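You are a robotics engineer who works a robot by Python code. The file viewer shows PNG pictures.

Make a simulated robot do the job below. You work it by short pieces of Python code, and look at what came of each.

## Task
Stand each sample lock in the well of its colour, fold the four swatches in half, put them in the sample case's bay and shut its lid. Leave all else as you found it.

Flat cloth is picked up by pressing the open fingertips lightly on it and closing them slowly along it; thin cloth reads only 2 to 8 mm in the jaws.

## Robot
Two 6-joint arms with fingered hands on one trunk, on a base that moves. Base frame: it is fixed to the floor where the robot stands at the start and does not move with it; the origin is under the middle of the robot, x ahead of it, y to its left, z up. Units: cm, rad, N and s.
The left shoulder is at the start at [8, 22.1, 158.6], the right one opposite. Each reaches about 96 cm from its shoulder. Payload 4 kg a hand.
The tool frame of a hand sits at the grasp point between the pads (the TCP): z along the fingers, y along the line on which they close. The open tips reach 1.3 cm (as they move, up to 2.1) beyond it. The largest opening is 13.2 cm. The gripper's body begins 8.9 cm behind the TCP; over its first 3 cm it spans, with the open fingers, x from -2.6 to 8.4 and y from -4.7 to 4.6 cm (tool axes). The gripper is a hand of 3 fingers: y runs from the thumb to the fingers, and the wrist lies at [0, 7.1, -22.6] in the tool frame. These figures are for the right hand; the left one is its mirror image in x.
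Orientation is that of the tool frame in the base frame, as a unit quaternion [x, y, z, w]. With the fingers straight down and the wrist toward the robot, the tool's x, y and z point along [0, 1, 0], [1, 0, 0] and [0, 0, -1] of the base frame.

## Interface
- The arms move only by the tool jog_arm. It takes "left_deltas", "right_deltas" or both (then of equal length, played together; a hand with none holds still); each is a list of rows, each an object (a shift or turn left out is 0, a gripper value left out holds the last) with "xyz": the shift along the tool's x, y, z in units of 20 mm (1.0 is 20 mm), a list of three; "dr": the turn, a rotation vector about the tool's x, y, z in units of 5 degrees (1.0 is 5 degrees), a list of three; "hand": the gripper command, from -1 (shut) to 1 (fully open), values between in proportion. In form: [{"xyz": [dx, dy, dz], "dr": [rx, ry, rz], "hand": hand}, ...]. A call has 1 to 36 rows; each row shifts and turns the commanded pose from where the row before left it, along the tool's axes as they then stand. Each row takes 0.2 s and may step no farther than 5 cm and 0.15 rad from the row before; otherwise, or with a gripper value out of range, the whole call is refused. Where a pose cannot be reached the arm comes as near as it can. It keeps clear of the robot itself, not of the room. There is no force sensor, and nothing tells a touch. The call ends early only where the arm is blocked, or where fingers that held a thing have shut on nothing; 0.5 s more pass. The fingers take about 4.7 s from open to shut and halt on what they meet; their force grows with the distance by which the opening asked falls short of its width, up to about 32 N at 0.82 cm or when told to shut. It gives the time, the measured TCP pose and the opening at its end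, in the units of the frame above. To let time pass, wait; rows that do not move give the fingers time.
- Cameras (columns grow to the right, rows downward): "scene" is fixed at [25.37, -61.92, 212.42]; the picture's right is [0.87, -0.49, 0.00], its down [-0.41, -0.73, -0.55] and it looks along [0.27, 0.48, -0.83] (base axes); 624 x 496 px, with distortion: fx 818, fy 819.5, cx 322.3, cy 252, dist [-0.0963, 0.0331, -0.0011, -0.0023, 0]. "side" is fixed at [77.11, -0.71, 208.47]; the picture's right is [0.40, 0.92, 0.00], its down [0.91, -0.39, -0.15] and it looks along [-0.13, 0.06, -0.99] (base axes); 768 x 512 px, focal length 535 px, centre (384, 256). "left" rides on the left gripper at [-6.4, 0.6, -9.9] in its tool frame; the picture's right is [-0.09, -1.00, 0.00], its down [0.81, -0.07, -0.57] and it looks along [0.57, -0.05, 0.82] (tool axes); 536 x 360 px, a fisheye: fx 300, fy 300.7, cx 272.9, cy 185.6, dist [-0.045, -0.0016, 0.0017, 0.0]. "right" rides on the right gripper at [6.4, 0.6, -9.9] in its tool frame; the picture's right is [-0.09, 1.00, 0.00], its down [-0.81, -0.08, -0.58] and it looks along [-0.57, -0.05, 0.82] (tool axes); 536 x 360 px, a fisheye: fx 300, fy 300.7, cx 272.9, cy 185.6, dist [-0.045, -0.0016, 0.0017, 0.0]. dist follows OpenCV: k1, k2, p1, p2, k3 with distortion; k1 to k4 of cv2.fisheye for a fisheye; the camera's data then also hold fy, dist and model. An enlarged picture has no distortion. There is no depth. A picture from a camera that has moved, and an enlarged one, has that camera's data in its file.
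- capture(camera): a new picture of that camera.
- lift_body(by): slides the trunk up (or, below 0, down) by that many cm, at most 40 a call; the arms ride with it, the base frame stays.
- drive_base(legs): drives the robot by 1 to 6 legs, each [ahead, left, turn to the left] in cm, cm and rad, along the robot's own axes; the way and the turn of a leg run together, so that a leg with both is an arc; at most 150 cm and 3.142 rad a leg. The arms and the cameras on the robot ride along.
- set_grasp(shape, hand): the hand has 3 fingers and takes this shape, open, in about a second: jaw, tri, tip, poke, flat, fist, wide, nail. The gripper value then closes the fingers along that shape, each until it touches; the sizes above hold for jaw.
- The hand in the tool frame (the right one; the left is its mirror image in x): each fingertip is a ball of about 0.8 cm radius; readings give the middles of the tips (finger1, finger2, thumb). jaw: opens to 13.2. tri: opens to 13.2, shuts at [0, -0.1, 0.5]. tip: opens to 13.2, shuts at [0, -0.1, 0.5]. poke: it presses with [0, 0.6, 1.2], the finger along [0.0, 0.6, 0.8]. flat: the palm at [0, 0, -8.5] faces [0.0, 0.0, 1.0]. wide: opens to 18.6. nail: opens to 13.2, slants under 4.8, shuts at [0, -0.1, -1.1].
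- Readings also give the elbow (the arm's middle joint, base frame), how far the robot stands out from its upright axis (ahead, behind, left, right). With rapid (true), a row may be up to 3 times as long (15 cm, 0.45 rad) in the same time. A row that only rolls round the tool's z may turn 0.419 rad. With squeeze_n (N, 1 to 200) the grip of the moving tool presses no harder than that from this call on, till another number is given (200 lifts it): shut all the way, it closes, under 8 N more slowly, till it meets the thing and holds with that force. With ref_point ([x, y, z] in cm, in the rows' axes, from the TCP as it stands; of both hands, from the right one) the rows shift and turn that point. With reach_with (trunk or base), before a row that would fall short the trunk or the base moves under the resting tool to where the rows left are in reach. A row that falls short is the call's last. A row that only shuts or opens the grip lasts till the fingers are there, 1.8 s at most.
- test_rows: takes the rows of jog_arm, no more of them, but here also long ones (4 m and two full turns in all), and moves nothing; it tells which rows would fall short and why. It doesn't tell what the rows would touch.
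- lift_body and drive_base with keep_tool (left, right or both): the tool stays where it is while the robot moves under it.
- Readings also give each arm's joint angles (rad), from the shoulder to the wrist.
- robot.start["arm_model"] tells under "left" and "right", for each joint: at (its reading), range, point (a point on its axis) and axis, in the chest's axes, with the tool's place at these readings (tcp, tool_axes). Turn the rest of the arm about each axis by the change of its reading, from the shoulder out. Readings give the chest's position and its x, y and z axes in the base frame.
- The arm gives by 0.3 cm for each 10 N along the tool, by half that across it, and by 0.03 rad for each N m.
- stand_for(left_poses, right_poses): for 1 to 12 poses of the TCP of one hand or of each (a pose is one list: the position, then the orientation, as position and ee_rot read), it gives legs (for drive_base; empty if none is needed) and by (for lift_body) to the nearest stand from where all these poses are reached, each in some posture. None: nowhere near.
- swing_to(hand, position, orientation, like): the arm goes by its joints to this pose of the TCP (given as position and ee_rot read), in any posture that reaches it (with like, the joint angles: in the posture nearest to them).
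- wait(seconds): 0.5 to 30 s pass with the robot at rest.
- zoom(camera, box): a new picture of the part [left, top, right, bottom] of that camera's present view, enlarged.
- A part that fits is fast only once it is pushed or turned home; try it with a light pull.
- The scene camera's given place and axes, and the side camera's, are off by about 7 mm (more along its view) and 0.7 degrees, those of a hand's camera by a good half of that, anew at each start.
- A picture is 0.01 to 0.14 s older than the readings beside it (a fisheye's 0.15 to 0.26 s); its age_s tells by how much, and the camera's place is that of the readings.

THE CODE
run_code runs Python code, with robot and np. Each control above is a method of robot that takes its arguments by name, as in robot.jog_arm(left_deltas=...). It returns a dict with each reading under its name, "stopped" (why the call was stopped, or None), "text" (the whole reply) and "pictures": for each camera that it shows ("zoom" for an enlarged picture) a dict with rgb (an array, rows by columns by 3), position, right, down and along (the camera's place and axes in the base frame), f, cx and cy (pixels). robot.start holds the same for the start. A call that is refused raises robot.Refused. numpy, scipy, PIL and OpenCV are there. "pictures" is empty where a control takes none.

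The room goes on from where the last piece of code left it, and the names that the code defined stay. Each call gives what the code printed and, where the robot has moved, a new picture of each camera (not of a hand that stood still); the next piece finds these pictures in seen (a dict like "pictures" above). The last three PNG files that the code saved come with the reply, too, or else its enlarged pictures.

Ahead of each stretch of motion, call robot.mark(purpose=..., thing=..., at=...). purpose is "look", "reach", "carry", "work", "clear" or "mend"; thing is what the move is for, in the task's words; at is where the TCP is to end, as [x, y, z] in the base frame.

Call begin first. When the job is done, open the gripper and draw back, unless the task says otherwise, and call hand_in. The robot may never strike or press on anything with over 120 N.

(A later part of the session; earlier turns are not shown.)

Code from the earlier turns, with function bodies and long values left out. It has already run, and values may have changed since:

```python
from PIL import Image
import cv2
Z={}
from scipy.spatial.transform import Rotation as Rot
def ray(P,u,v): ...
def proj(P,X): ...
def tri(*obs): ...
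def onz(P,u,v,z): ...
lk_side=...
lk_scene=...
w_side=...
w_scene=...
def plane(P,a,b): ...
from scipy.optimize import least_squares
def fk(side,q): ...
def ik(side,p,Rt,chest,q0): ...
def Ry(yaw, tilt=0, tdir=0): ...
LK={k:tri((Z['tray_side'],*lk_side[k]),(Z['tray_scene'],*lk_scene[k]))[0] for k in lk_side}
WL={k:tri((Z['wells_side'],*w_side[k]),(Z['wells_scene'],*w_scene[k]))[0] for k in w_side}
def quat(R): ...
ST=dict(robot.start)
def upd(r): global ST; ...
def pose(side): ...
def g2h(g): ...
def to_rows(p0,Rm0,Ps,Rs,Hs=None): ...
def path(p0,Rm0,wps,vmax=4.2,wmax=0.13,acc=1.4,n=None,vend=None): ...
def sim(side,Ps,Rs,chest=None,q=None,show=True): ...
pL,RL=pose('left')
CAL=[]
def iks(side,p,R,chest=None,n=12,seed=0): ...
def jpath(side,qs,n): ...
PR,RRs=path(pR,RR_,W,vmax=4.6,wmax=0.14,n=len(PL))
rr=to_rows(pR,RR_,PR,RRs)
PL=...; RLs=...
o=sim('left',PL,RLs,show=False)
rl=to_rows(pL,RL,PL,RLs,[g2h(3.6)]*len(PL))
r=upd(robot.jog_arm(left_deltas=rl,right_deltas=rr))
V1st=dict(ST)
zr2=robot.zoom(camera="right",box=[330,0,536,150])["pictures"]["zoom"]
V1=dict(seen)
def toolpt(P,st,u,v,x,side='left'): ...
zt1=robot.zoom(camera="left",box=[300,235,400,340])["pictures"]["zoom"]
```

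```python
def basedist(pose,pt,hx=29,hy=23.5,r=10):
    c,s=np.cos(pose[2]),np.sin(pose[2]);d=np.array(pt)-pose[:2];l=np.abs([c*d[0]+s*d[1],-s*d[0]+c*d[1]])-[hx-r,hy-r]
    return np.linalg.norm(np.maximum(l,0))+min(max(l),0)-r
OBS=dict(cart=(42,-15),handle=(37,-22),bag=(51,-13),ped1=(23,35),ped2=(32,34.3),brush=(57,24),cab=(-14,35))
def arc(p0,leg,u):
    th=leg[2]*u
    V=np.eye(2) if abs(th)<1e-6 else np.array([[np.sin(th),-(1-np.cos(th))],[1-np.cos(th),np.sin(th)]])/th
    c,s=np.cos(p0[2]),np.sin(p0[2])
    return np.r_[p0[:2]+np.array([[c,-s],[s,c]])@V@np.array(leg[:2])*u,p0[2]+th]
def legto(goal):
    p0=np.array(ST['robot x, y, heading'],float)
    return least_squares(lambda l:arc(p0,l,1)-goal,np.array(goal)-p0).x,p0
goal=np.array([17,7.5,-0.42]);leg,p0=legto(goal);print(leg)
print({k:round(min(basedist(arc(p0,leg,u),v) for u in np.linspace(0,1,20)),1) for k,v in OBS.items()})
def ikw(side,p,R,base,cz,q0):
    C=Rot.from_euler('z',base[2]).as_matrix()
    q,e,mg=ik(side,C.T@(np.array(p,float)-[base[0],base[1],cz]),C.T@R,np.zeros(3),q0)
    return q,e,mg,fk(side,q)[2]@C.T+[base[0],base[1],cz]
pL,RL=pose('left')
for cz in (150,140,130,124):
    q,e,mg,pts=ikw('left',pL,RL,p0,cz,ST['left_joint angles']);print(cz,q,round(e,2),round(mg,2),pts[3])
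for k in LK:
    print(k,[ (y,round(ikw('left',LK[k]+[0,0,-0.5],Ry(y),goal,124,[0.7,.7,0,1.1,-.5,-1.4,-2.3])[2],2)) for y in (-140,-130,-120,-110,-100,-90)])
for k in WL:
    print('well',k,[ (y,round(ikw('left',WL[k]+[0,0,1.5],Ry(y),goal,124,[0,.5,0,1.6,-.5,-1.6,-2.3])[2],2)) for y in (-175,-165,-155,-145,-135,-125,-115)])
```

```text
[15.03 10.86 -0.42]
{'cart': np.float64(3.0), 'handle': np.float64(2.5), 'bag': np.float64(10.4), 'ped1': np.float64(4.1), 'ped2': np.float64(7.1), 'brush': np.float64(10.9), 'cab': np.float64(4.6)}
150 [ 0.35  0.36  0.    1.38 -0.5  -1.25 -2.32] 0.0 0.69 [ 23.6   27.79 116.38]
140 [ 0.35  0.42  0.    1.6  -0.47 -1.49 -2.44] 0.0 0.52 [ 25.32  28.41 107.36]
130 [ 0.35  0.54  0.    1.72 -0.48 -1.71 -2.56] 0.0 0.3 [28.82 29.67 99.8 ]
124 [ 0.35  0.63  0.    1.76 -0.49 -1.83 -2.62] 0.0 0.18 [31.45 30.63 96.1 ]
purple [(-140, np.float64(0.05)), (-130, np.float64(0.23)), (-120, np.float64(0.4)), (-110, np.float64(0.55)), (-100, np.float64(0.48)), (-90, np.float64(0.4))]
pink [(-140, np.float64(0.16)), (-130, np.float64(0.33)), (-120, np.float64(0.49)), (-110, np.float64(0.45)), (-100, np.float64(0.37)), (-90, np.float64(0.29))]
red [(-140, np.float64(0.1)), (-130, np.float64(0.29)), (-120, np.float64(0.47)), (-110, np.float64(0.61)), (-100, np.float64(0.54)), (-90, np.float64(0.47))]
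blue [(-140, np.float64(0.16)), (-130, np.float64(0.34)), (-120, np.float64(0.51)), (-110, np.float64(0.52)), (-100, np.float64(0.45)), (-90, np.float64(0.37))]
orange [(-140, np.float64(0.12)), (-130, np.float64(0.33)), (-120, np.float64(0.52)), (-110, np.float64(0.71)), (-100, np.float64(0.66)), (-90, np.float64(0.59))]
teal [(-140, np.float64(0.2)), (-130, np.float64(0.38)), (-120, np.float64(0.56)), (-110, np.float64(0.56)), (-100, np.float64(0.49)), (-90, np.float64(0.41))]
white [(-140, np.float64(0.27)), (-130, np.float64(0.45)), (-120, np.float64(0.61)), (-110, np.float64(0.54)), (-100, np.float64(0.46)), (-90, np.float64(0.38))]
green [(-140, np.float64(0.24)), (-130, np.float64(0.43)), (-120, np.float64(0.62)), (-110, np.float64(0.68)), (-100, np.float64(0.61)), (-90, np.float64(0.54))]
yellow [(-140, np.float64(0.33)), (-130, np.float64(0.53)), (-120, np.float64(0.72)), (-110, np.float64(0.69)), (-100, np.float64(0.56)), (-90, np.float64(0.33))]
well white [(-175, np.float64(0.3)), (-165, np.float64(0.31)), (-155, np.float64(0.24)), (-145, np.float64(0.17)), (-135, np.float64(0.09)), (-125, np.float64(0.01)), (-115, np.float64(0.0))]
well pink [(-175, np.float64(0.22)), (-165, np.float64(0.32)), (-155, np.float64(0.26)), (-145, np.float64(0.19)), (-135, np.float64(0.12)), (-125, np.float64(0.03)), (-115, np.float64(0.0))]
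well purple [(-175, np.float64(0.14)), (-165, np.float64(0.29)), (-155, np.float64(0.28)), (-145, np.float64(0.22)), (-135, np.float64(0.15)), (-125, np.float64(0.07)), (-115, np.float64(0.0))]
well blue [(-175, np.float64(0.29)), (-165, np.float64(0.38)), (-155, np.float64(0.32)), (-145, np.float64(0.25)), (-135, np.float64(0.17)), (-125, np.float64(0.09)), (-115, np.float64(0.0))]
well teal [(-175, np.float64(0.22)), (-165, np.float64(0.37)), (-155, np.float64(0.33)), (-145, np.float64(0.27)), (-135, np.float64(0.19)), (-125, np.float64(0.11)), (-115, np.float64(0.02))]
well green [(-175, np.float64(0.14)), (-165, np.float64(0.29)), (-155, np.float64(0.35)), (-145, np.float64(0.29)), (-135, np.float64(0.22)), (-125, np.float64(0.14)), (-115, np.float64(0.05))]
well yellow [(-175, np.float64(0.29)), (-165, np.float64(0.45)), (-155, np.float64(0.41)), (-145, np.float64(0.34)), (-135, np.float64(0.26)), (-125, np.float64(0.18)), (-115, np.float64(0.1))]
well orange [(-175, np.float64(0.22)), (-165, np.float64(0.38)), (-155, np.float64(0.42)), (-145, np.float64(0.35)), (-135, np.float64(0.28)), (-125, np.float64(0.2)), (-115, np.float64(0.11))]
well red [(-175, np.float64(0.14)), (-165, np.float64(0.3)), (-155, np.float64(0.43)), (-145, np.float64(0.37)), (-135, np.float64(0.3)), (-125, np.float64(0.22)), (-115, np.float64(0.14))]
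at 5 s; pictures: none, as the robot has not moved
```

```python
robot.mark(purpose="reach",thing="sample locks",at=[89,25.5,96])
r=upd(robot.lift_body(by=-33.5,keep_tool="left"));print(r['text'])
if r['stopped'] is None and abs(ST['left_position'][2]-96)<1.5:
    leg,p0=legto(np.array([17,7.7,-0.42]))
    r=upd(robot.drive_base(legs=[leg.tolist()]));print(r['text'])
```

```text
clock: 10.5
left_position: [58.91, 45.82, 96.14]
left_ee_rot: [0.976, -0.216, 0.0, 0.001]
left_finger_gap: 3.73
left_shape: jaw
left_fingertips: [[-1.18, 2.57, 0.42], [1.2, 2.56, 0.48], [-0.03, -2.71, 0.37]]
left_joint angles: [0.349, 0.609, 0.0, 1.778, -0.487, -1.82, -2.615]
left_elbow: [31.1, 30.5, 96.5]
right_position: [14.55, -52.12, 58.56]
right_ee_rot: [0.301, 0.954, 0.001, -0.001]
right_finger_gap: 13.19
right_shape: jaw
right_fingertips: [[1.16, 7.41, 0.45], [-1.26, 7.39, 0.48], [-0.03, -7.51, 0.37]]
right_joint angles: [1.166, -0.295, 0.0, 1.772, -0.639, -1.152, -1.955]
right_elbow: [5.1, -15.4, 88.1]
trunk travel left (down, up): [-50.4, 33.6]
robot x, y, heading: [0.16, 0.07, -0.001]
stands out: [63.0, 29.0, 52.0, 60.0]
chest position: [0.24, 0.03, 125.09]
chest axes: [[1.0, 0.0, -0.0019], [0.0, 1.0, -0.0002], [0.0019, 0.0002, 1.0]]
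clock: 12.9
left_position: [89.47, 25.73, 96.16]
left_ee_rot: [0.911, -0.413, 0.0, 0.001]
left_finger_gap: 3.73
left_shape: jaw
left_fingertips: [[-1.18, 2.57, 0.42], [1.2, 2.56, 0.48], [-0.03, -2.71, 0.37]]
left_joint angles: [0.349, 0.609, 0.0, 1.778, -0.487, -1.82, -2.615]
left_elbow: [57.8, 23.0, 96.5]
right_position: [9.31, -45.81, 58.49]
right_ee_rot: [0.492, 0.871, 0.0, 0.0]
right_finger_gap: 13.19
right_shape: jaw
right_fingertips: [[1.16, 7.41, 0.45], [-1.26, 7.39, 0.48], [-0.03, -7.51, 0.37]]
right_joint angles: [1.162, -0.297, 0.0, 1.772, -0.642, -1.15, -1.95]
right_elbow: [15.5, -8.5, 88.1]
trunk travel left (down, up): [-50.4, 33.6]
robot x, y, heading: [17.09, 7.56, -0.417]
stands out: [63.0, 29.0, 52.0, 60.0]
chest position: [17.28, 7.61, 125.1]
chest axes: [[0.9144, -0.4048, -0.0015], [0.4048, 0.9144, -0.0001], [0.0014, -0.0005, 1.0]]
at 13 s; pictures: scene, right, left, side
```

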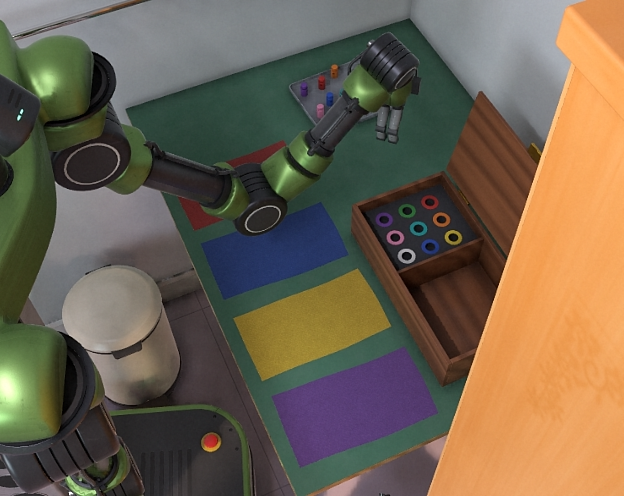

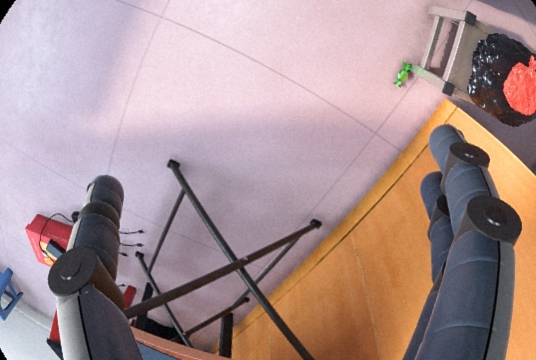

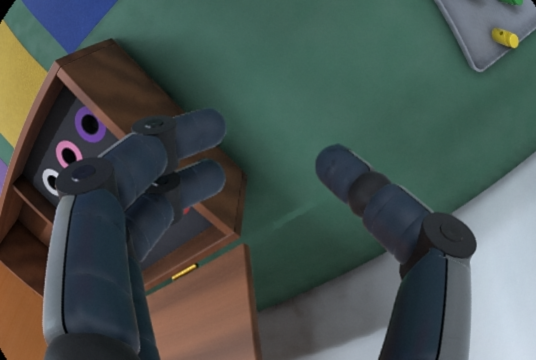

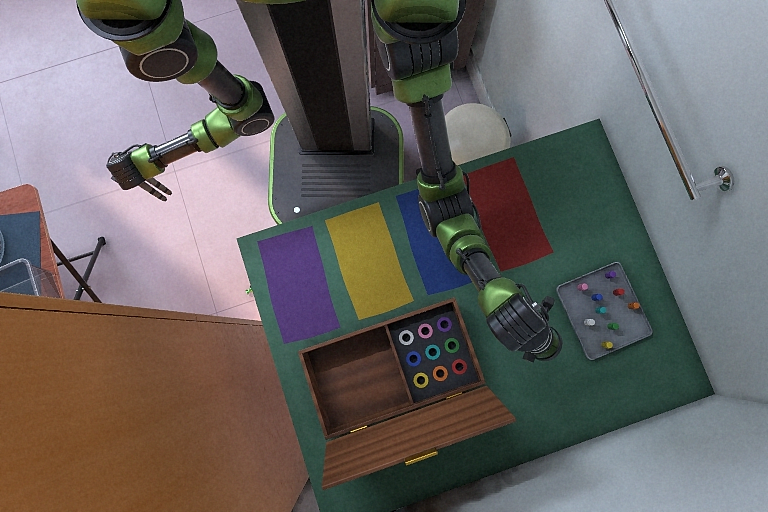

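```python
V2=dict(seen);V2st=dict(ST)
z2a=robot.zoom(camera="left",box=[20,90,130,210])["pictures"]["zoom"]
z2b=robot.zoom(camera="left",box=[450,0,536,80])["pictures"]["zoom"]
zf2=robot.zoom(camera="left",box=[160,95,250,205])["pictures"]["zoom"]
zf3=robot.zoom(camera="left",box=[305,130,385,210])["pictures"]["zoom"]
def overlay(P,st,name,rad=0.8,side='left'):
    im=P['rgb'].copy();p=np.array(st[side+'_position']);R=Rot.from_quat(st[side+'_ee_rot']).as_matrix()
    for t in st[side+'_fingertips']:
        c=p+R@np.array(t);d=c-P['position'];D=np.linalg.norm(d);d/=D
        a=np.cross(d,[0,0,1]);a/=np.linalg.norm(a);b=np.cross(d,a);th=np.linspace(0,2*np.pi,60)
        ring=c-d*rad**2/D+rad*np.sqrt(1-rad**2/D**2)*(np.outer(np.cos(th),a)+np.outer(np.sin(th),b))
        uv=proj(P,ring)
        if np.abs(uv).max()<3000: cv2.polylines(im,[np.round(uv*16).astype(np.int32)],True,(255,255,0),1,cv2.LINE_AA,4)
    return im
ims=[overlay(zf2,ST,''),overlay(zf3,ST,'')];ims2=[overlay(CAL[0][0],CAL[0][1],''),overlay(CAL[1][0],CAL[1][1],'')]
Image.fromarray(np.vstack([np.hstack(ims),np.hstack(ims2)])).save('tips.png')
Image.fromarray(np.hstack([z2a['rgb'],z2b['rgb']])).save('v2.png')
```

```text
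at 13 s; pictures: tips.png, v2.png
```

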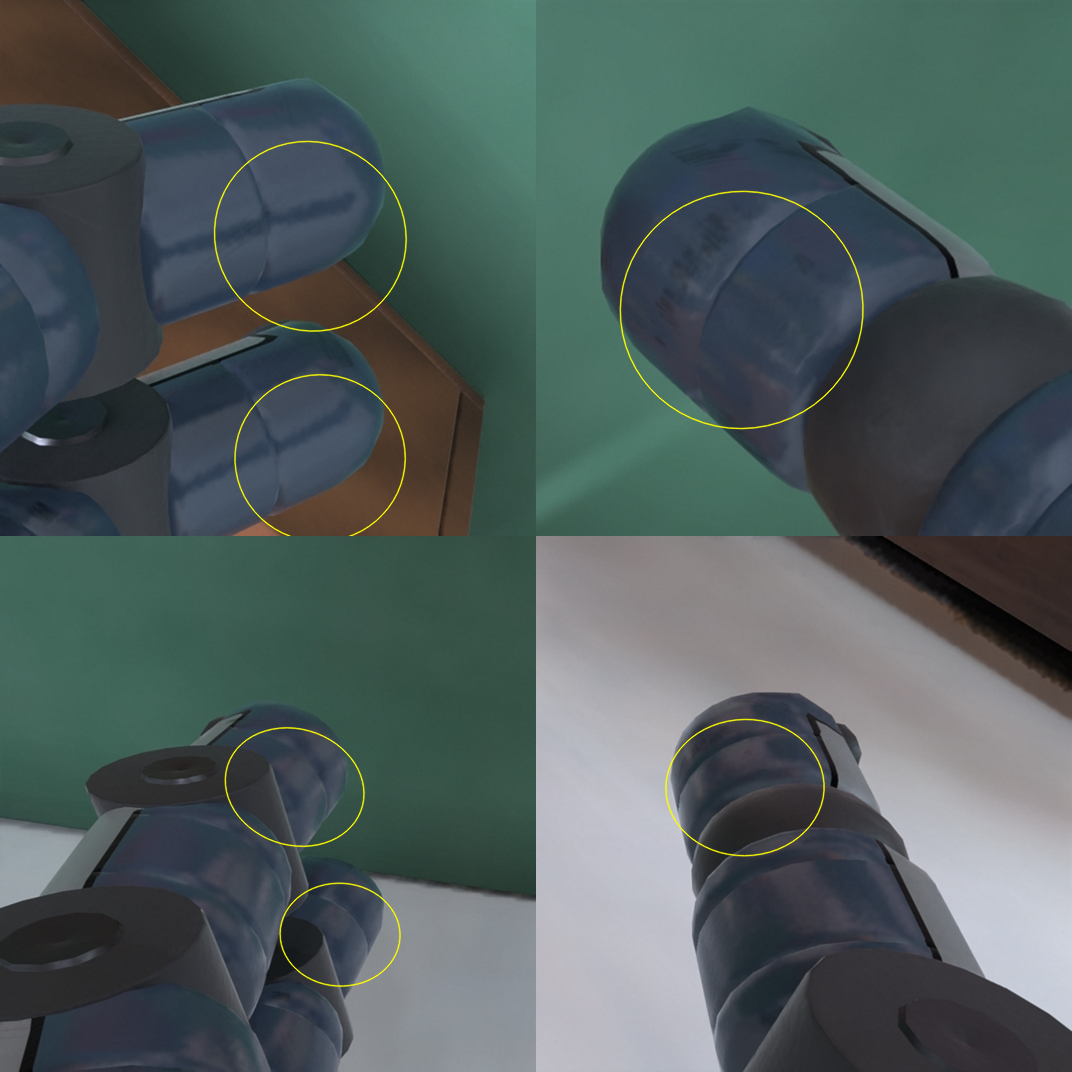

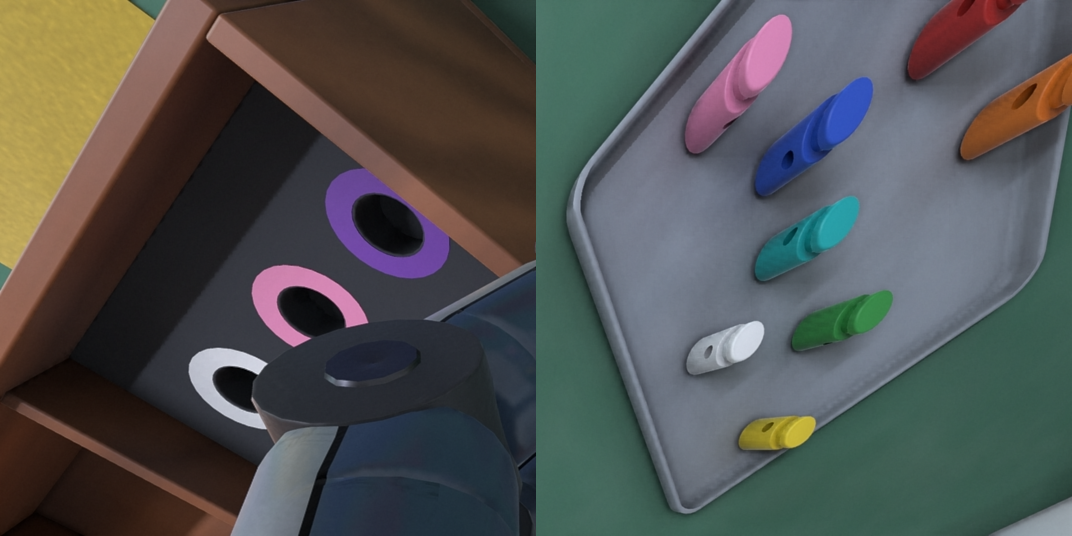

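```python
from scipy import ndimage as ndi
def rays(P,uv):
    uv=np.asarray(uv,float).reshape(-1,2)
    m=P.get('model',None);fx=P['f'];fy=P.get('fy',fx)
    K=np.array([[fx,0,P['cx']],[0,fy,P['cy']],[0,0,1.]])
    if m=='fisheye': xy=cv2.fisheye.undistortPoints(uv[None],K,np.array(P['dist'],float))[0]
    elif m=='radial': xy=cv2.undistortPoints(uv[None],K,np.array(P['dist'],float))[:,0]
    else: xy=np.stack([(uv[:,0]-P['cx'])/fx,(uv[:,1]-P['cy'])/fy],1)
    d=np.c_[xy,np.ones(len(xy))];return d/np.linalg.norm(d,axis=1,keepdims=True)
def camR(P):
    R=np.array([P['right'],P['down'],P['along']],float).T;U,_,Vt=np.linalg.svd(R);return U@Vt
def corr(P,x):
    R=camR(P);Q=dict(P);R2=R@Rot.from_rotvec(x[3:6]).as_matrix()
    Q['position']=np.array(P['position'])+R@x[:3];Q['right'],Q['down'],Q['along']=R2.T;return Q
# point observations: (picture, camera name, epoch, landmark, u, v)
PO=[]
for k in lk_side:
    PO+= [(Z['tray_side'],'side',0,'L'+k,*lk_side[k]),(Z['tray_scene'],'scene',0,'L'+k,*lk_scene[k]),(Z['wells_side'],'side',0,'W'+k,*w_side[k]),(Z['wells_scene'],'scene',0,'W'+k,*w_scene[k])]
for k,uv in dict(pink=(260,199.5),blue=(342,250),teal=(337,306),white=(236,349.5),green=(382,369),yellow=(303,429)).items(): PO.append((zt1,'left',0,'L'+k,*uv))
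for k,uv in dict(pink=(769-536,49),blue=(849-536,107),teal=(837-536,221),white=(745-536,340),green=(873-536,311),yellow=(799-536,432)).items(): PO.append((z2b,'left',1,'L'+k,*uv))
for k,uv in dict(purple=(388,225),pink=(311,312)).items(): PO.append((z2a,'left',1,'W'+k,*uv))
TIPS=[(zf2,dict(ST),0,[(335,92),(362,115),(378,145),(384,180),(380,210),(364,238),(340,260)]),
      (zf2,dict(ST),1,[(335,330),(362,352),(378,378),(384,405),(380,432),(366,457),(345,476)]),
      (zf3,dict(ST),2,[(u-536,v) for u,v in [(715,117),(680,133),(645,160),(615,195),(602,232),(603,275),(617,312)]]),
      (CAL[0][0],CAL[0][1],0,[(260,168),(295,172),(325,190),(343,215),(346,245)]),
      (CAL[0][0],CAL[0][1],1,[(325,322),(355,332),(376,350),(383,372)]),
      (CAL[1][0],CAL[1][1],2,[(255,157),(215,158),(180,170),(150,195),(136,230)])]
names=['L'+k for k in LK]+['W'+k for k in WL]
def unpack(x):
    c=dict(left=x[0:6],side=x[6:12],scene=x[12:18]);ep=x[18:21];zl,zw,rt=x[21:24]
    L={n:np.r_[x[24+2*i:26+2*i],zl if n[0]=='L' else zw] for i,n in enumerate(names)}
    return c,ep,rt,L
def resid(x,show=False):
    c,ep,rt,L=unpack(x);r=[]
    r+=list(c['left'][:3]/0.3)+list(c['left'][3:]/0.005)
    for k in ('side','scene'): r+=list(c[k][:3]/0.7)+list(c[k][3:]/0.01)
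    r+=list(ep/[0.3,0.3,0.003])+[(rt-0.82)/0.03]
    for P,cam,e,n,u,v in PO:
        Q=corr(P,c[cam]);X=L[n]
        if cam=='left' and e==0: X=X+[ep[0]-ep[2]*X[1],ep[1]+ep[2]*X[0],0]
        o,d=ray(Q,u,v);w=X-o;err=w-d*(w@d);r+=list(err/(0.05 if cam!='left' else 0.08))
        if show and np.linalg.norm(err)>0.08: print(cam,e,n,err)
    for P,st,i,uv in TIPS:
        Q=corr(P,c['left']);p=np.array(st['left_position']);R=Rot.from_quat(st['left_ee_rot']).as_matrix()
        w=p+R@np.array(st['left_fingertips'][i])-Q['position'];D=rays(Q,uv)@camR(Q).T
        e=np.linalg.norm(np.cross(D,w),axis=1)-rt;r+=list(e/0.12)
        if show: print('tip',i,e)
    return np.array(r)
x0=np.r_[np.zeros(21),82.1,85.1,0.82,np.concatenate([(LK[n[1:]] if n[0]=='L' else WL[n[1:]])[:2] for n in names])]
sol=least_squares(resid,x0);X=sol.x;resid(X,True)
CC,ep,rt,LM=unpack(X)
with np.printoptions(precision=3): print(CC,ep,rt)
for n in names: print(n,LM[n])
cov=np.linalg.inv(sol.jac.T@sol.jac);print(np.sqrt(np.diag(cov))[:28])
```

```text
tip 0 [ 0.07  0.06  0.03 -0.   -0.02 -0.05 -0.07]
tip 1 [ 0.09  0.05  0.02 -0.01 -0.04 -0.08 -0.11]
tip 2 [0.1  0.05 0.03 0.04 0.04 0.04 0.03]
tip 0 [-0.15 -0.11 -0.04  0.03  0.09]
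tip 1 [-0.03 -0.02  0.02  0.03]
tip 2 [ 0.02 -0.1  -0.15 -0.13 -0.04]
{'left': array([ 0.13 ,  0.334,  0.297, -0.003,  0.   , -0.002]), 'side': array([ 0.08 , -0.045, -0.423,  0.003,  0.006,  0.002]), 'scene': array([-0.221, -0.42 ,  0.272,  0.006, -0.004,  0.004])} [ 0.042 -0.013 -0.001] 0.7996730112682305
Lpurple [85.7  55.34 83.63]
Lpink [85.62 47.87 83.63]
Lred [90.16 55.27 83.63]
Lblue [89.16 49.96 83.63]
Lorange [94.45 56.97 83.63]
Lteal [92.26 49.37 83.63]
Lwhite [93.74 45.68 83.63]
Lgreen [96.79 50.36 83.63]
Lyellow [100.07  47.05  83.63]
Wwhite [79.64  4.47 86.37]
Wpink [80.01  9.05 86.37]
Wpurple [80.42 13.63 86.37]
Wblue [84.62  4.06 86.37]
Wteal [85.    8.63 86.37]
Wgreen [85.38 13.21 86.37]
Wyellow [89.6   3.65 86.37]
Worange [89.96  8.23 86.37]
Wred [90.36 12.81 86.37]
[0.06 0.05 0.1  0.   0.   0.   0.54 0.57 0.45 0.   0.   0.   0.49 0.54 0.57 0.   0.   0.   0.22 0.21 0.   0.18 0.14 0.02 0.12 0.18 0.1  0.16]
at 13 s; pictures: none, as the robot has not moved
```

```python
Q=corr(V1['left'],CC['left'])
for n,uv,x in [('f1 dip',(155,125),-2.1),('f1 pip',(85,174),-2.25),('th dip',(372,185),-0.6),('th pip',(448,235),-1.1),('f1tip',(207,127),-1.2),('f2tip',(208,175),1.2),('thtip',(334,163),0)]:
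    print(n,toolpt(Q,V1st,*uv,x))
def clear(k,yaw,others,gap=2.8):
    R=Ry(yaw)[:2,:2];c=LM['L'+k][:2]-R@[0,0.2];best=9
    pts=[(sx*1.2,gap/2+0.73+t) for sx in(-1,1) for t in (0,.4,.8)]+[(0,-gap/2-0.87-t) for t in (0,.4,.8)]
    for o in others:
        if o==k: continue
        best=min(best,min(np.linalg.norm(c+R@p-LM['L'+o][:2]) for p in np.array(pts))-1.7)
    return best
rem=list(LK)
while rem:
    tab={k:[round(float(clear(k,y,rem)),1) for y in (-135,-125,-115,-105)] for k in rem}
    k=max(rem,key=lambda k:max(tab[k][:3]))
    if len(rem)>6: print(tab)
    print('->',k,tab[k]);rem.remove(k)
```

```text
f1 dip [-2.1   3.9  -1.35]
f1 pip [-2.25  4.73 -4.63]
th dip [-0.6  -3.67 -1.61]
th pip [-1.1  -5.25 -4.64]
f1tip [-1.2   2.51  0.62]
f2tip [1.2  2.54 0.84]
thtip [ 0.   -2.78  0.72]
{'purple': [1.5, 2.0, 2.4, 2.2], 'pink': [-0.5, 0.1, 0.6, 1.2], 'red': [0.3, 0.7, 0.8, 1.1], 'blue': [-0.4, -0.6, -0.4, -0.0], 'orange': [-0.1, 0.0, 0.4, 0.8], 'teal': [-0.3, 0.1, 0.0, -0.4], 'white': [0.8, 0.6, 0.7, 0.7], 'green': [0.1, 0.4, 0.8, 0.9], 'yellow': [1.9, 2.1, 2.4, 2.3]}
-> purple [1.5, 2.0, 2.4, 2.2]
{'pink': [-0.5, 0.1, 0.6, 1.2], 'red': [0.4, 0.7, 0.8, 1.1], 'blue': [-0.4, -0.6, -0.4, -0.0], 'orange': [-0.1, 0.0, 0.4, 0.8], 'teal': [-0.3, 0.1, 0.0, -0.4], 'white': [0.8, 0.6, 0.7, 0.7], 'green': [0.1, 0.4, 0.8, 0.9], 'yellow': [1.9, 2.1, 2.4, 2.3]}
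-> yellow [1.9, 2.1, 2.4, 2.3]
{'pink': [-0.5, 0.1, 0.6, 1.2], 'red': [0.4, 0.7, 0.8, 1.1], 'blue': [-0.4, -0.6, -0.4, -0.0], 'orange': [-0.1, 0.0, 0.4, 0.8], 'teal': [-0.3, 0.1, 0.0, -0.4], 'white': [0.8, 0.6, 0.7, 0.7], 'green': [0.1, 0.4, 0.8, 0.9]}
-> red [0.4, 0.7, 0.8, 1.1]
-> orange [3.2, 3.0, 2.7, 2.4]
-> white [0.8, 0.6, 0.7, 0.7]
-> green [0.1, 0.4, 0.8, 1.2]
-> pink [-0.5, 0.1, 0.6, 1.2]
-> blue [1.0, 1.4, 1.6, 1.2]
-> teal [9.0, 9.0, 9.0, 9.0]
at 13 s; pictures: none, as the robot has not moved
```

```python
def go(wps,hand=None,side='left',vmax=4.2,acc=1.4,vend=None,extra=0,check=True,n=None,wmax=0.13,**kw):
    p,R=pose(side);Ps,Rs=path(p,R,wps,vmax=vmax,acc=acc,vend=vend,n=n,wmax=wmax)
    for i in range(extra): Ps.append(Ps[-1]);Rs.append(Rs[-1])
    if check:
        o=sim(side,Ps,Rs,show=False);e=max(a[0] for a in o);mg=min(a[1] for a in o)
        assert e<0.15,('ik',e,mg)
    Hs=None if hand is None else (hand(Ps) if callable(hand) else [g2h(hand)]*len(Ps))
    r=upd(robot.jog_arm(**{side+'_deltas':to_rows(p,R,Ps,Rs,Hs)},**kw))
    p2,R2=pose(side)
    print('rows',len(Ps),'t',ST['clock'],'at',p2,'err',p2-Ps[-1],'ang %.3f'%Rot.from_matrix(R2@Rs[-1].T).magnitude(),'gap',ST[side+'_finger_gap'],'stopped',r['stopped'])
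    return r
def gpos(L,R,z): 
    p=np.array(L,float)-R@[0,0.2,0];p[2]=z;return p
R=Ry(-125);tgt=gpos(LM['Lyellow'],R,87.8)
robot.mark(purpose="reach",thing="yellow sample lock",at=gpos(LM['Lyellow'],R,83.4).tolist())
r=go([((96,39,93),Ry(-130)),(tgt,R)],hand=3.0)
z3=robot.zoom(camera="left",box=[190,20,400,230])["pictures"]["zoom"];V3st=dict(ST)
```

```text
rows 10 t 15.6 at [100.24  47.2   87.75] err [ 0.06 -0.01 -0.05] ang 0.004 gap 3.05 stopped None
at 16 s; pictures: scene, left, side, 046_zoom.png
```

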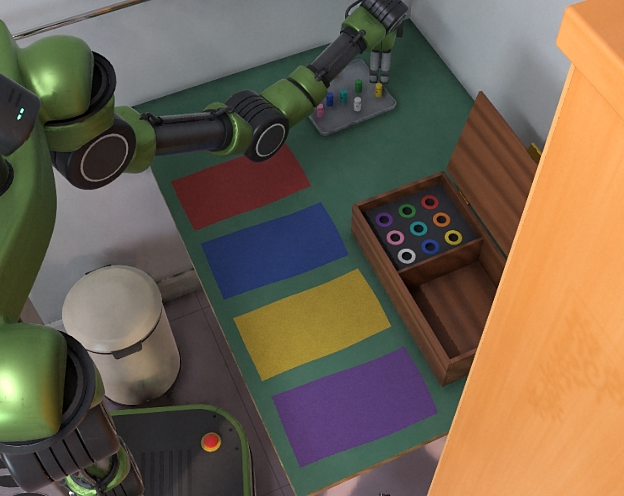

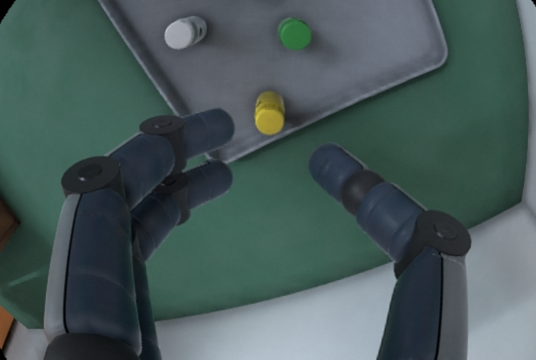

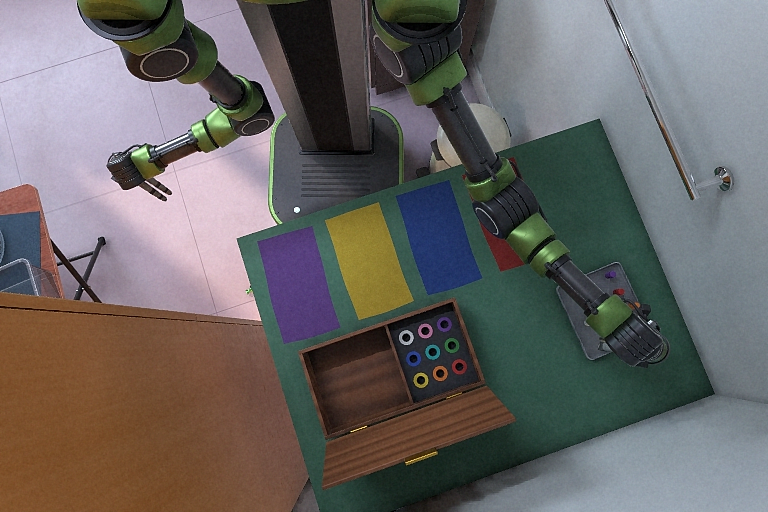

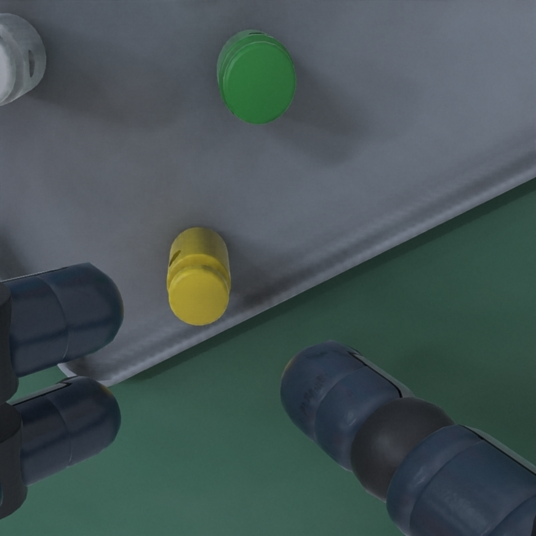

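```python
def circ(c,r,n=48):
    th=np.linspace(0,2*np.pi,n);return np.array(c,float)+r*np.c_[np.cos(th),np.sin(th),0*th]
def draw(im,Q,pts,col=(255,255,255),closed=False):
    uv=proj(Q,pts)
    if np.abs(uv).max()<5000: cv2.polylines(im,[np.round(uv*16).astype(np.int32)],closed,col,1,cv2.LINE_AA,4)
def zoom_at(Xw,half,cam='left',base=None):
    P=base or robot.capture(camera=cam)['pictures'][cam]
    u,v=proj(corr(P,CC[cam]),Xw)[0];H,W=P['rgb'].shape[:2]
    box=[int(max(0,u-half)),int(max(0,v-half)),int(min(W,u+half)),int(min(H,v+half))]
    return robot.zoom(camera=cam,box=box)['pictures']['zoom']
V3=dict(seen)
z3y=zoom_at(LM['Lyellow']-[0,0,1],40,base=V3['left'])
z3w=robot.zoom(camera="left",box=[150,0,330,70])["pictures"]["zoom"]
out=[]
for P in (z3y,z3w):
    Q=corr(P,CC['left']);im=P['rgb'].copy()
    for k in LK:
        c=LM['L'+k];draw(im,Q,circ(c,0.72));draw(im,Q,circ(c-[0,0,3],0.8),(255,0,0))
    out.append(im)
Image.fromarray(np.hstack(out)).save('o.png')
Image.fromarray(np.hstack([z3y['rgb'],z3w['rgb']])).save('o2.png')
```

```text
at 16 s; pictures: o.png, o2.png
```

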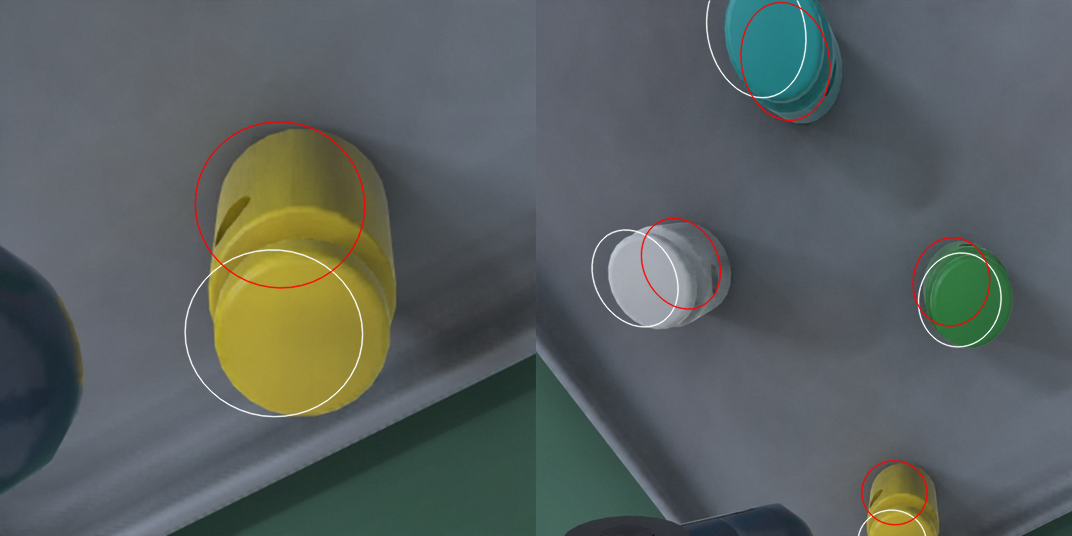

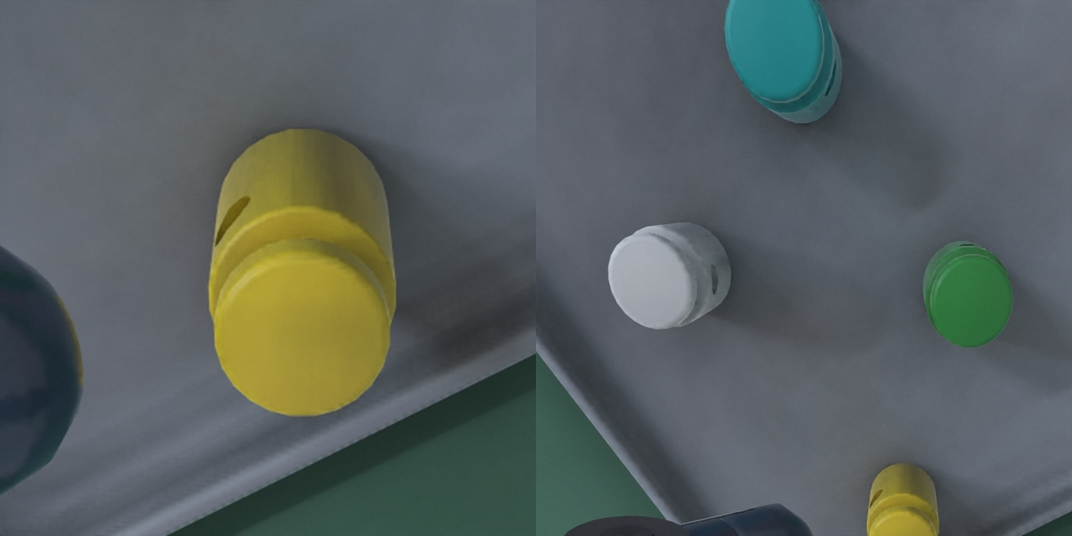

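```python
PO+=[(z3y,'left',1,'Lyellow',302.5,333.5),(z3w,'left',1,'Lwhite',650-536,281),(z3w,'left',1,'Lgreen',971-536,301)]
sol=least_squares(resid,X);X=sol.x;resid(X,True)
CC,ep,rt,LM=unpack(X)
with np.printoptions(precision=3): print(CC,ep,rt)
for n in names: print(n,LM[n])
cov=np.linalg.inv(sol.jac.T@sol.jac);print(np.sqrt(np.diag(cov))[:28])
out=[]
for P in (z3y,z3w):
    Q=corr(P,CC['left']);im=P['rgb'].copy()
    for k in LK:
        c=LM['L'+k];draw(im,Q,circ(c,0.72));draw(im,Q,circ(c-[0,0,3],0.8),(255,0,0));draw(im,Q,circ(c-[0,0,0.9],0.8),(0,0,255))
    out.append(im)
out2=[]
for P,cam,e in ((zt1,'left',0),(z2b,'left',1)):
    Q=corr(P,CC[cam]);im=P['rgb'].copy()
    for k in LK:
        c=LM['L'+k].copy()
        if e==0: c=c+[ep[0]-ep[2]*c[1],ep[1]+ep[2]*c[0],0]
        draw(im,Q,circ(c,0.72));draw(im,Q,circ(c-[0,0,3],0.8),(255,0,0));draw(im,Q,circ(c-[0,0,0.9],0.8),(0,0,255))
    out2.append(im)
Image.fromarray(np.vstack([np.hstack(out),np.hstack(out2)])).save('o.png')
print(toolpt(corr(z3y,CC['left']),ST,302.5,333.5,0), ST['left_fingertips'])
```

```text
tip 0 [ 0.07  0.06  0.03 -0.   -0.02 -0.05 -0.07]
tip 1 [ 0.09  0.05  0.02 -0.01 -0.05 -0.09 -0.12]
tip 2 [0.09 0.05 0.02 0.04 0.04 0.04 0.03]
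tip 0 [-0.14 -0.09 -0.03  0.03  0.09]
tip 1 [-0.02 -0.01  0.03  0.03]
tip 2 [ 0.01 -0.11 -0.16 -0.14 -0.05]
{'left': array([ 0.119,  0.349,  0.293, -0.002,  0.001, -0.   ]), 'side': array([-0.084, -0.149, -0.669,  0.002,  0.007,  0.003]), 'scene': array([-0.327, -0.428,  0.029,  0.006, -0.003,  0.005])} [ 0.107 -0.102 -0.002] 0.799724796704866
Lpurple [85.78 55.55 83.49]
Lpink [85.69 48.05 83.49]
Lred [90.25 55.48 83.49]
Lblue [89.24 50.15 83.49]
Lorange [94.56 57.18 83.49]
Lteal [92.35 49.56 83.49]
Lwhite [93.84 45.85 83.49]
Lgreen [96.91 50.54 83.49]
Lyellow [100.19  47.22  83.49]
Wwhite [79.63  4.49 86.35]
Wpink [80.01  9.09 86.35]
Wpurple [80.41 13.67 86.35]
Wblue [84.62  4.08 86.35]
Wteal [85.    8.66 86.35]
Wgreen [85.39 13.25 86.35]
Wyellow [89.61  3.66 86.35]
Worange [89.98  8.26 86.35]
Wred [90.38 12.85 86.35]
[0.06 0.05 0.1  0.   0.   0.   0.53 0.56 0.42 0.   0.   0.   0.47 0.54 0.54 0.   0.   0.   0.21 0.2  0.   0.14 0.14 0.02 0.09 0.09 0.07 0.07]
[ 0.   -0.01  4.36] [[-1.18, 2.32, 0.55], [1.21, 2.29, 0.44], [0.01, -2.32, 0.38]]
at 16 s; pictures: o.png
```

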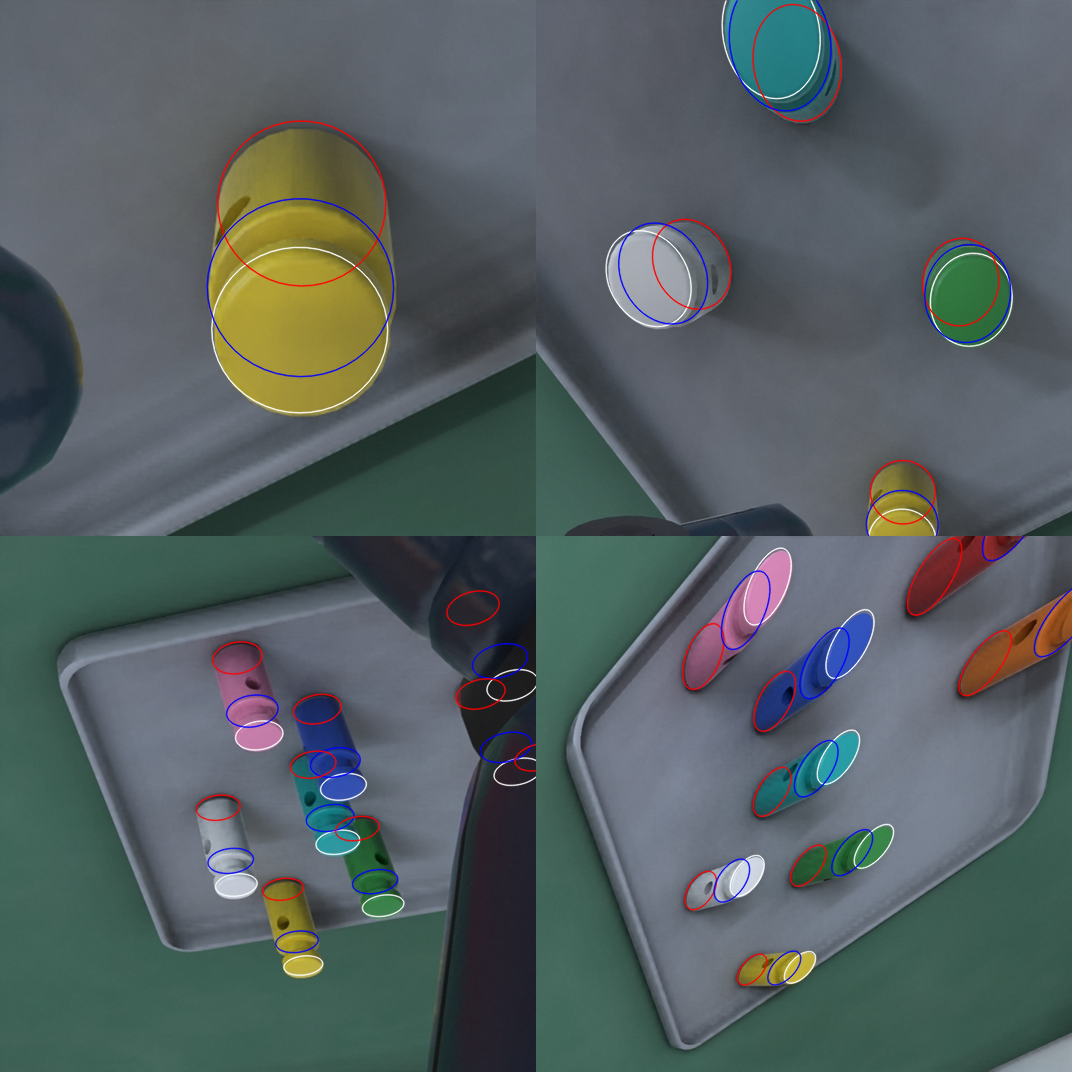

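```python
def gpos(L,R,z): 
    p=np.array(L,float)-R@[0,0.23,0];p[2]=z;return p
def grip(g=0,n=1,**kw):
    r=upd(robot.jog_arm(left_deltas=[{'hand':g2h(g)}]*n,**kw))
    print('t',ST['clock'],'gap',ST['left_finger_gap'],'tips',ST['left_fingertips'],'at',ST['left_position'],r['stopped']);return r
R=Ry(-125)
r=go([(gpos(LM['Lyellow'],R,83.5),R)],acc=1.0)
za=robot.zoom(camera="left",box=[215,115,335,235])["pictures"]["zoom"]
Q=corr(za,CC['left']);im=za['rgb'].copy();c=LM['Lyellow'];draw(im,Q,circ(c,0.72));draw(im,Q,circ(c-[0,0,3],0.8),(255,0,0))
Image.fromarray(im).save('o.png')
```

```text
rows 5 t 17.0 at [100.33  47.36  83.53] err [ 0.   -0.05  0.03] ang 0.004 gap 3.05 stopped None
at 17 s; pictures: scene, left, side, o.png
```

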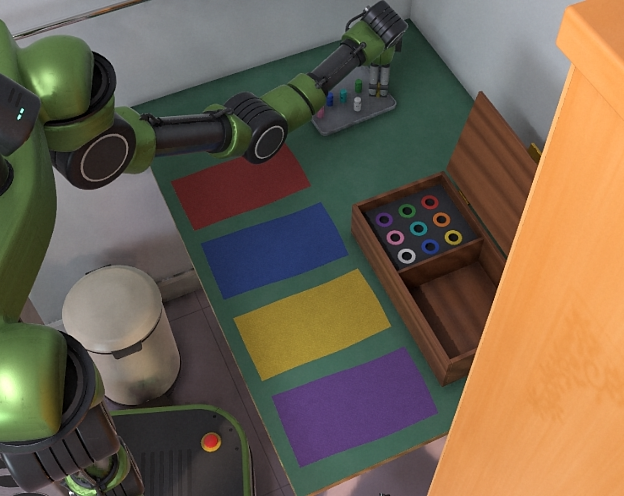

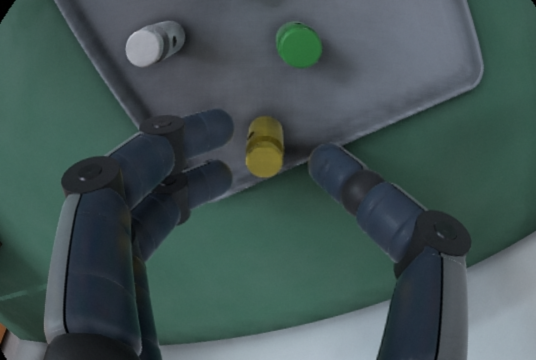

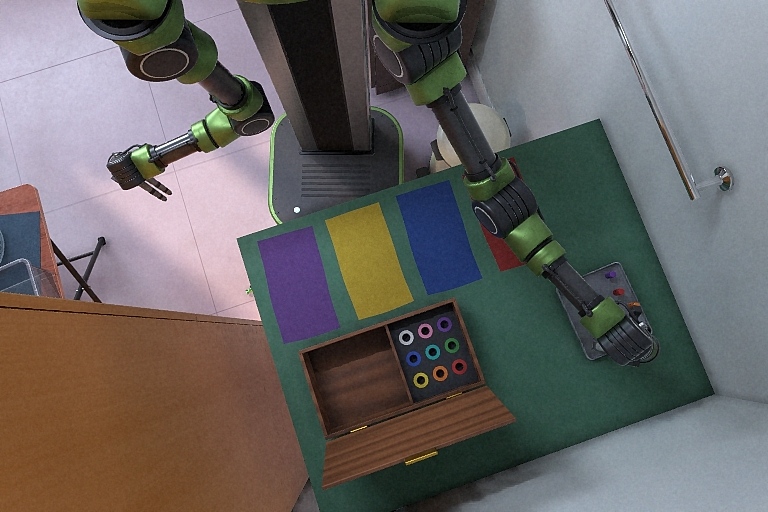

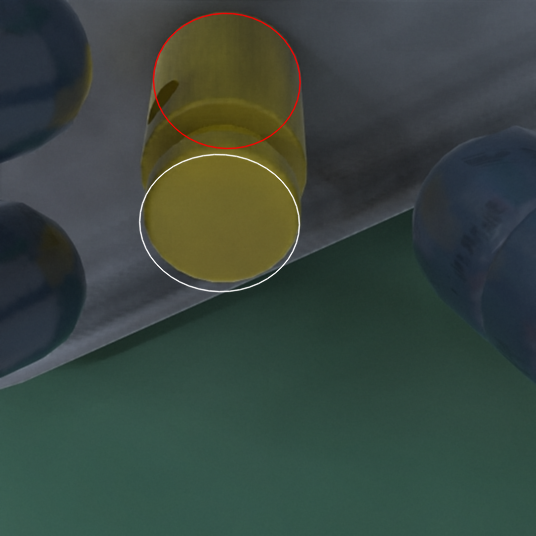

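```python
PO.append((za,'left',1,'Lyellow',222,214))
r=grip(0,squeeze_n=8)
zb_=robot.zoom(camera="left",box=[215,100,335,220])["pictures"]["zoom"]
Q=corr(zb_,CC['left']);im=overlay(Q,ST,'');c=LM['Lyellow'];draw(im,Q,circ(c,0.72));draw(im,Q,circ(c-[0,0,3],0.8),(255,0,0))
Image.fromarray(np.hstack([zb_['rgb'],im])).save('o.png')
```

```text
t 18.8 gap 0.65 tips [[-1.18, 1.02, 0.48], [1.19, 1.1, 0.51], [-0.05, -1.03, 0.27]] at [100.35, 47.37, 83.55] None
at 19 s; pictures: scene, left, side, o.png
```

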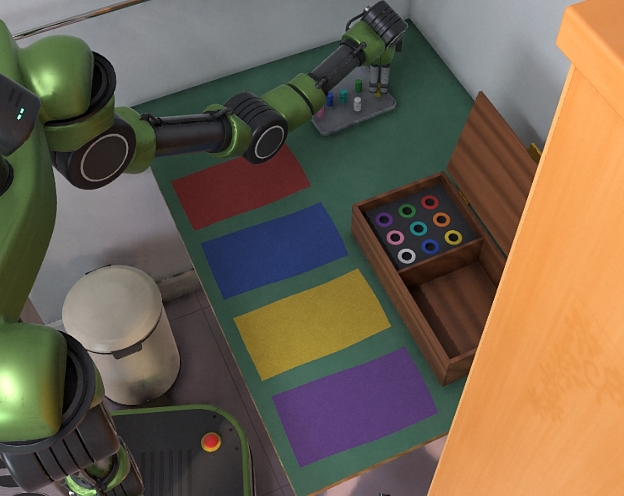

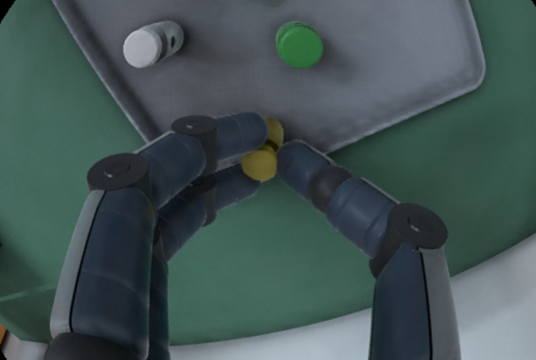

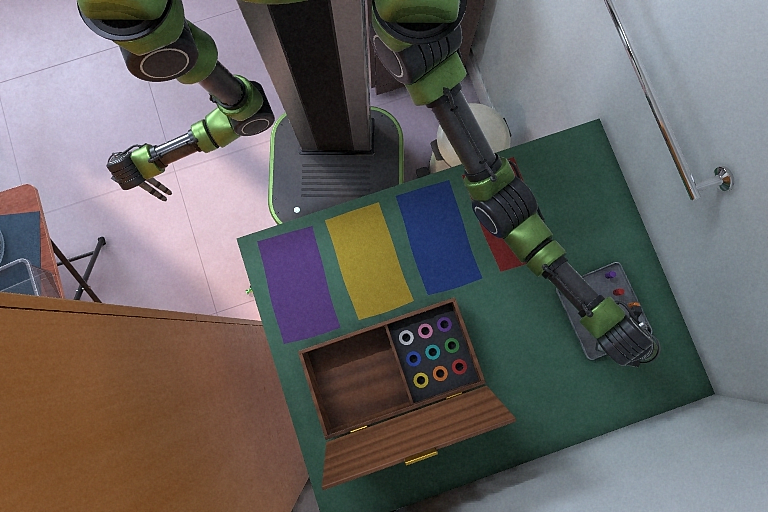

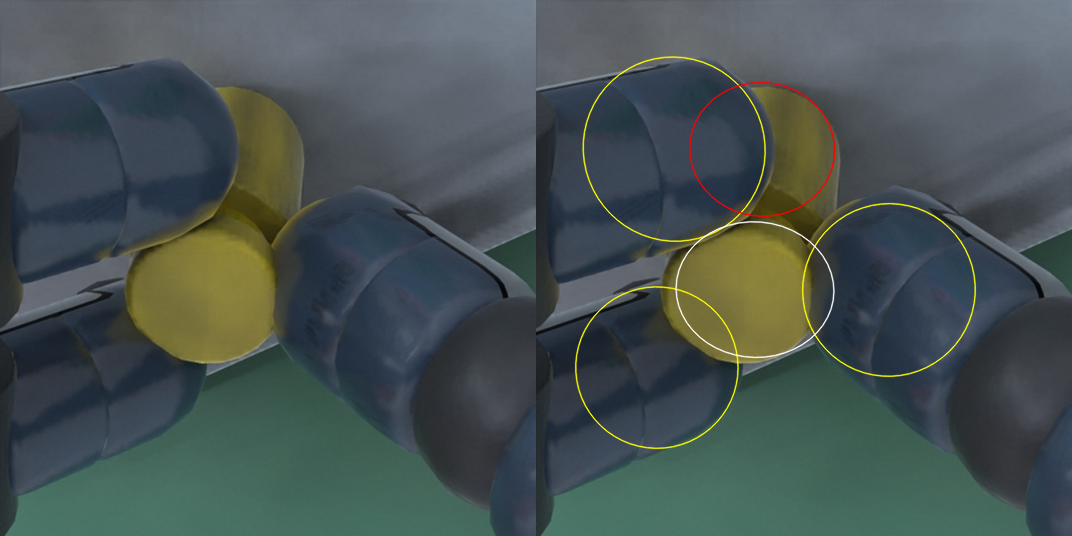

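```python
OFF=np.array([0,0.3,0])
def wpos(k,R,z,off=None):
    p=LM['W'+k]-R@(OFF if off is None else off);p[2]=z;return p
def carry(k,yaw,zh=90.8):
    p,R=pose('left');Rw=Ry(yaw);t=wpos(k,Rw,zh)
    y0=np.degrees(np.arctan2(R[1,1],R[0,1]))
    robot.mark(purpose="carry",thing=k+" sample lock",at=wpos(k,Rw,88.4).tolist())
    a=p+[0,0,4.2]
    b=np.array([p[0]*0.6+0.4*min(t[0],88),p[1]-0.3*(p[1]-t[1]),92.5])
    c=np.array([min(t[0],89),max(t[1]+7,19),94.3])
    d=np.array([t[0],t[1]+1.2,93.0])
    return go([(a,R),(b,Ry(y0+0.3*(yaw-y0))),(c,Ry(y0+0.85*(yaw-y0))),(d,Rw),(t,Rw)],vend=1.0)
r=carry('yellow',-158)
V4=robot.capture(camera='left')['pictures']['left']
z4=robot.zoom(camera="left",box=[205,80,325,200])["pictures"]["zoom"]
z4w=robot.zoom(camera="left",box=[90,0,370,170])["pictures"]["zoom"]
def ovw(P):
    Q=corr(P,CC['left']);im=P['rgb'].copy()
    for k in WL: c=LM['W'+k];draw(im,Q,circ(c,0.95));draw(im,Q,circ(c,1.66))
    return im
Image.fromarray(np.vstack([np.hstack([z4['rgb'],z4w['rgb']]),np.hstack([ovw(z4),ovw(z4w)])])).save('o.png')
```

```text
rows 17 t 23.2 at [89.8   3.68 90.79] err [-0.09 -0.09 -0.01] ang 0.005 gap 0.59 stopped None
at 23 s; pictures: scene, left, side, o.png
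```

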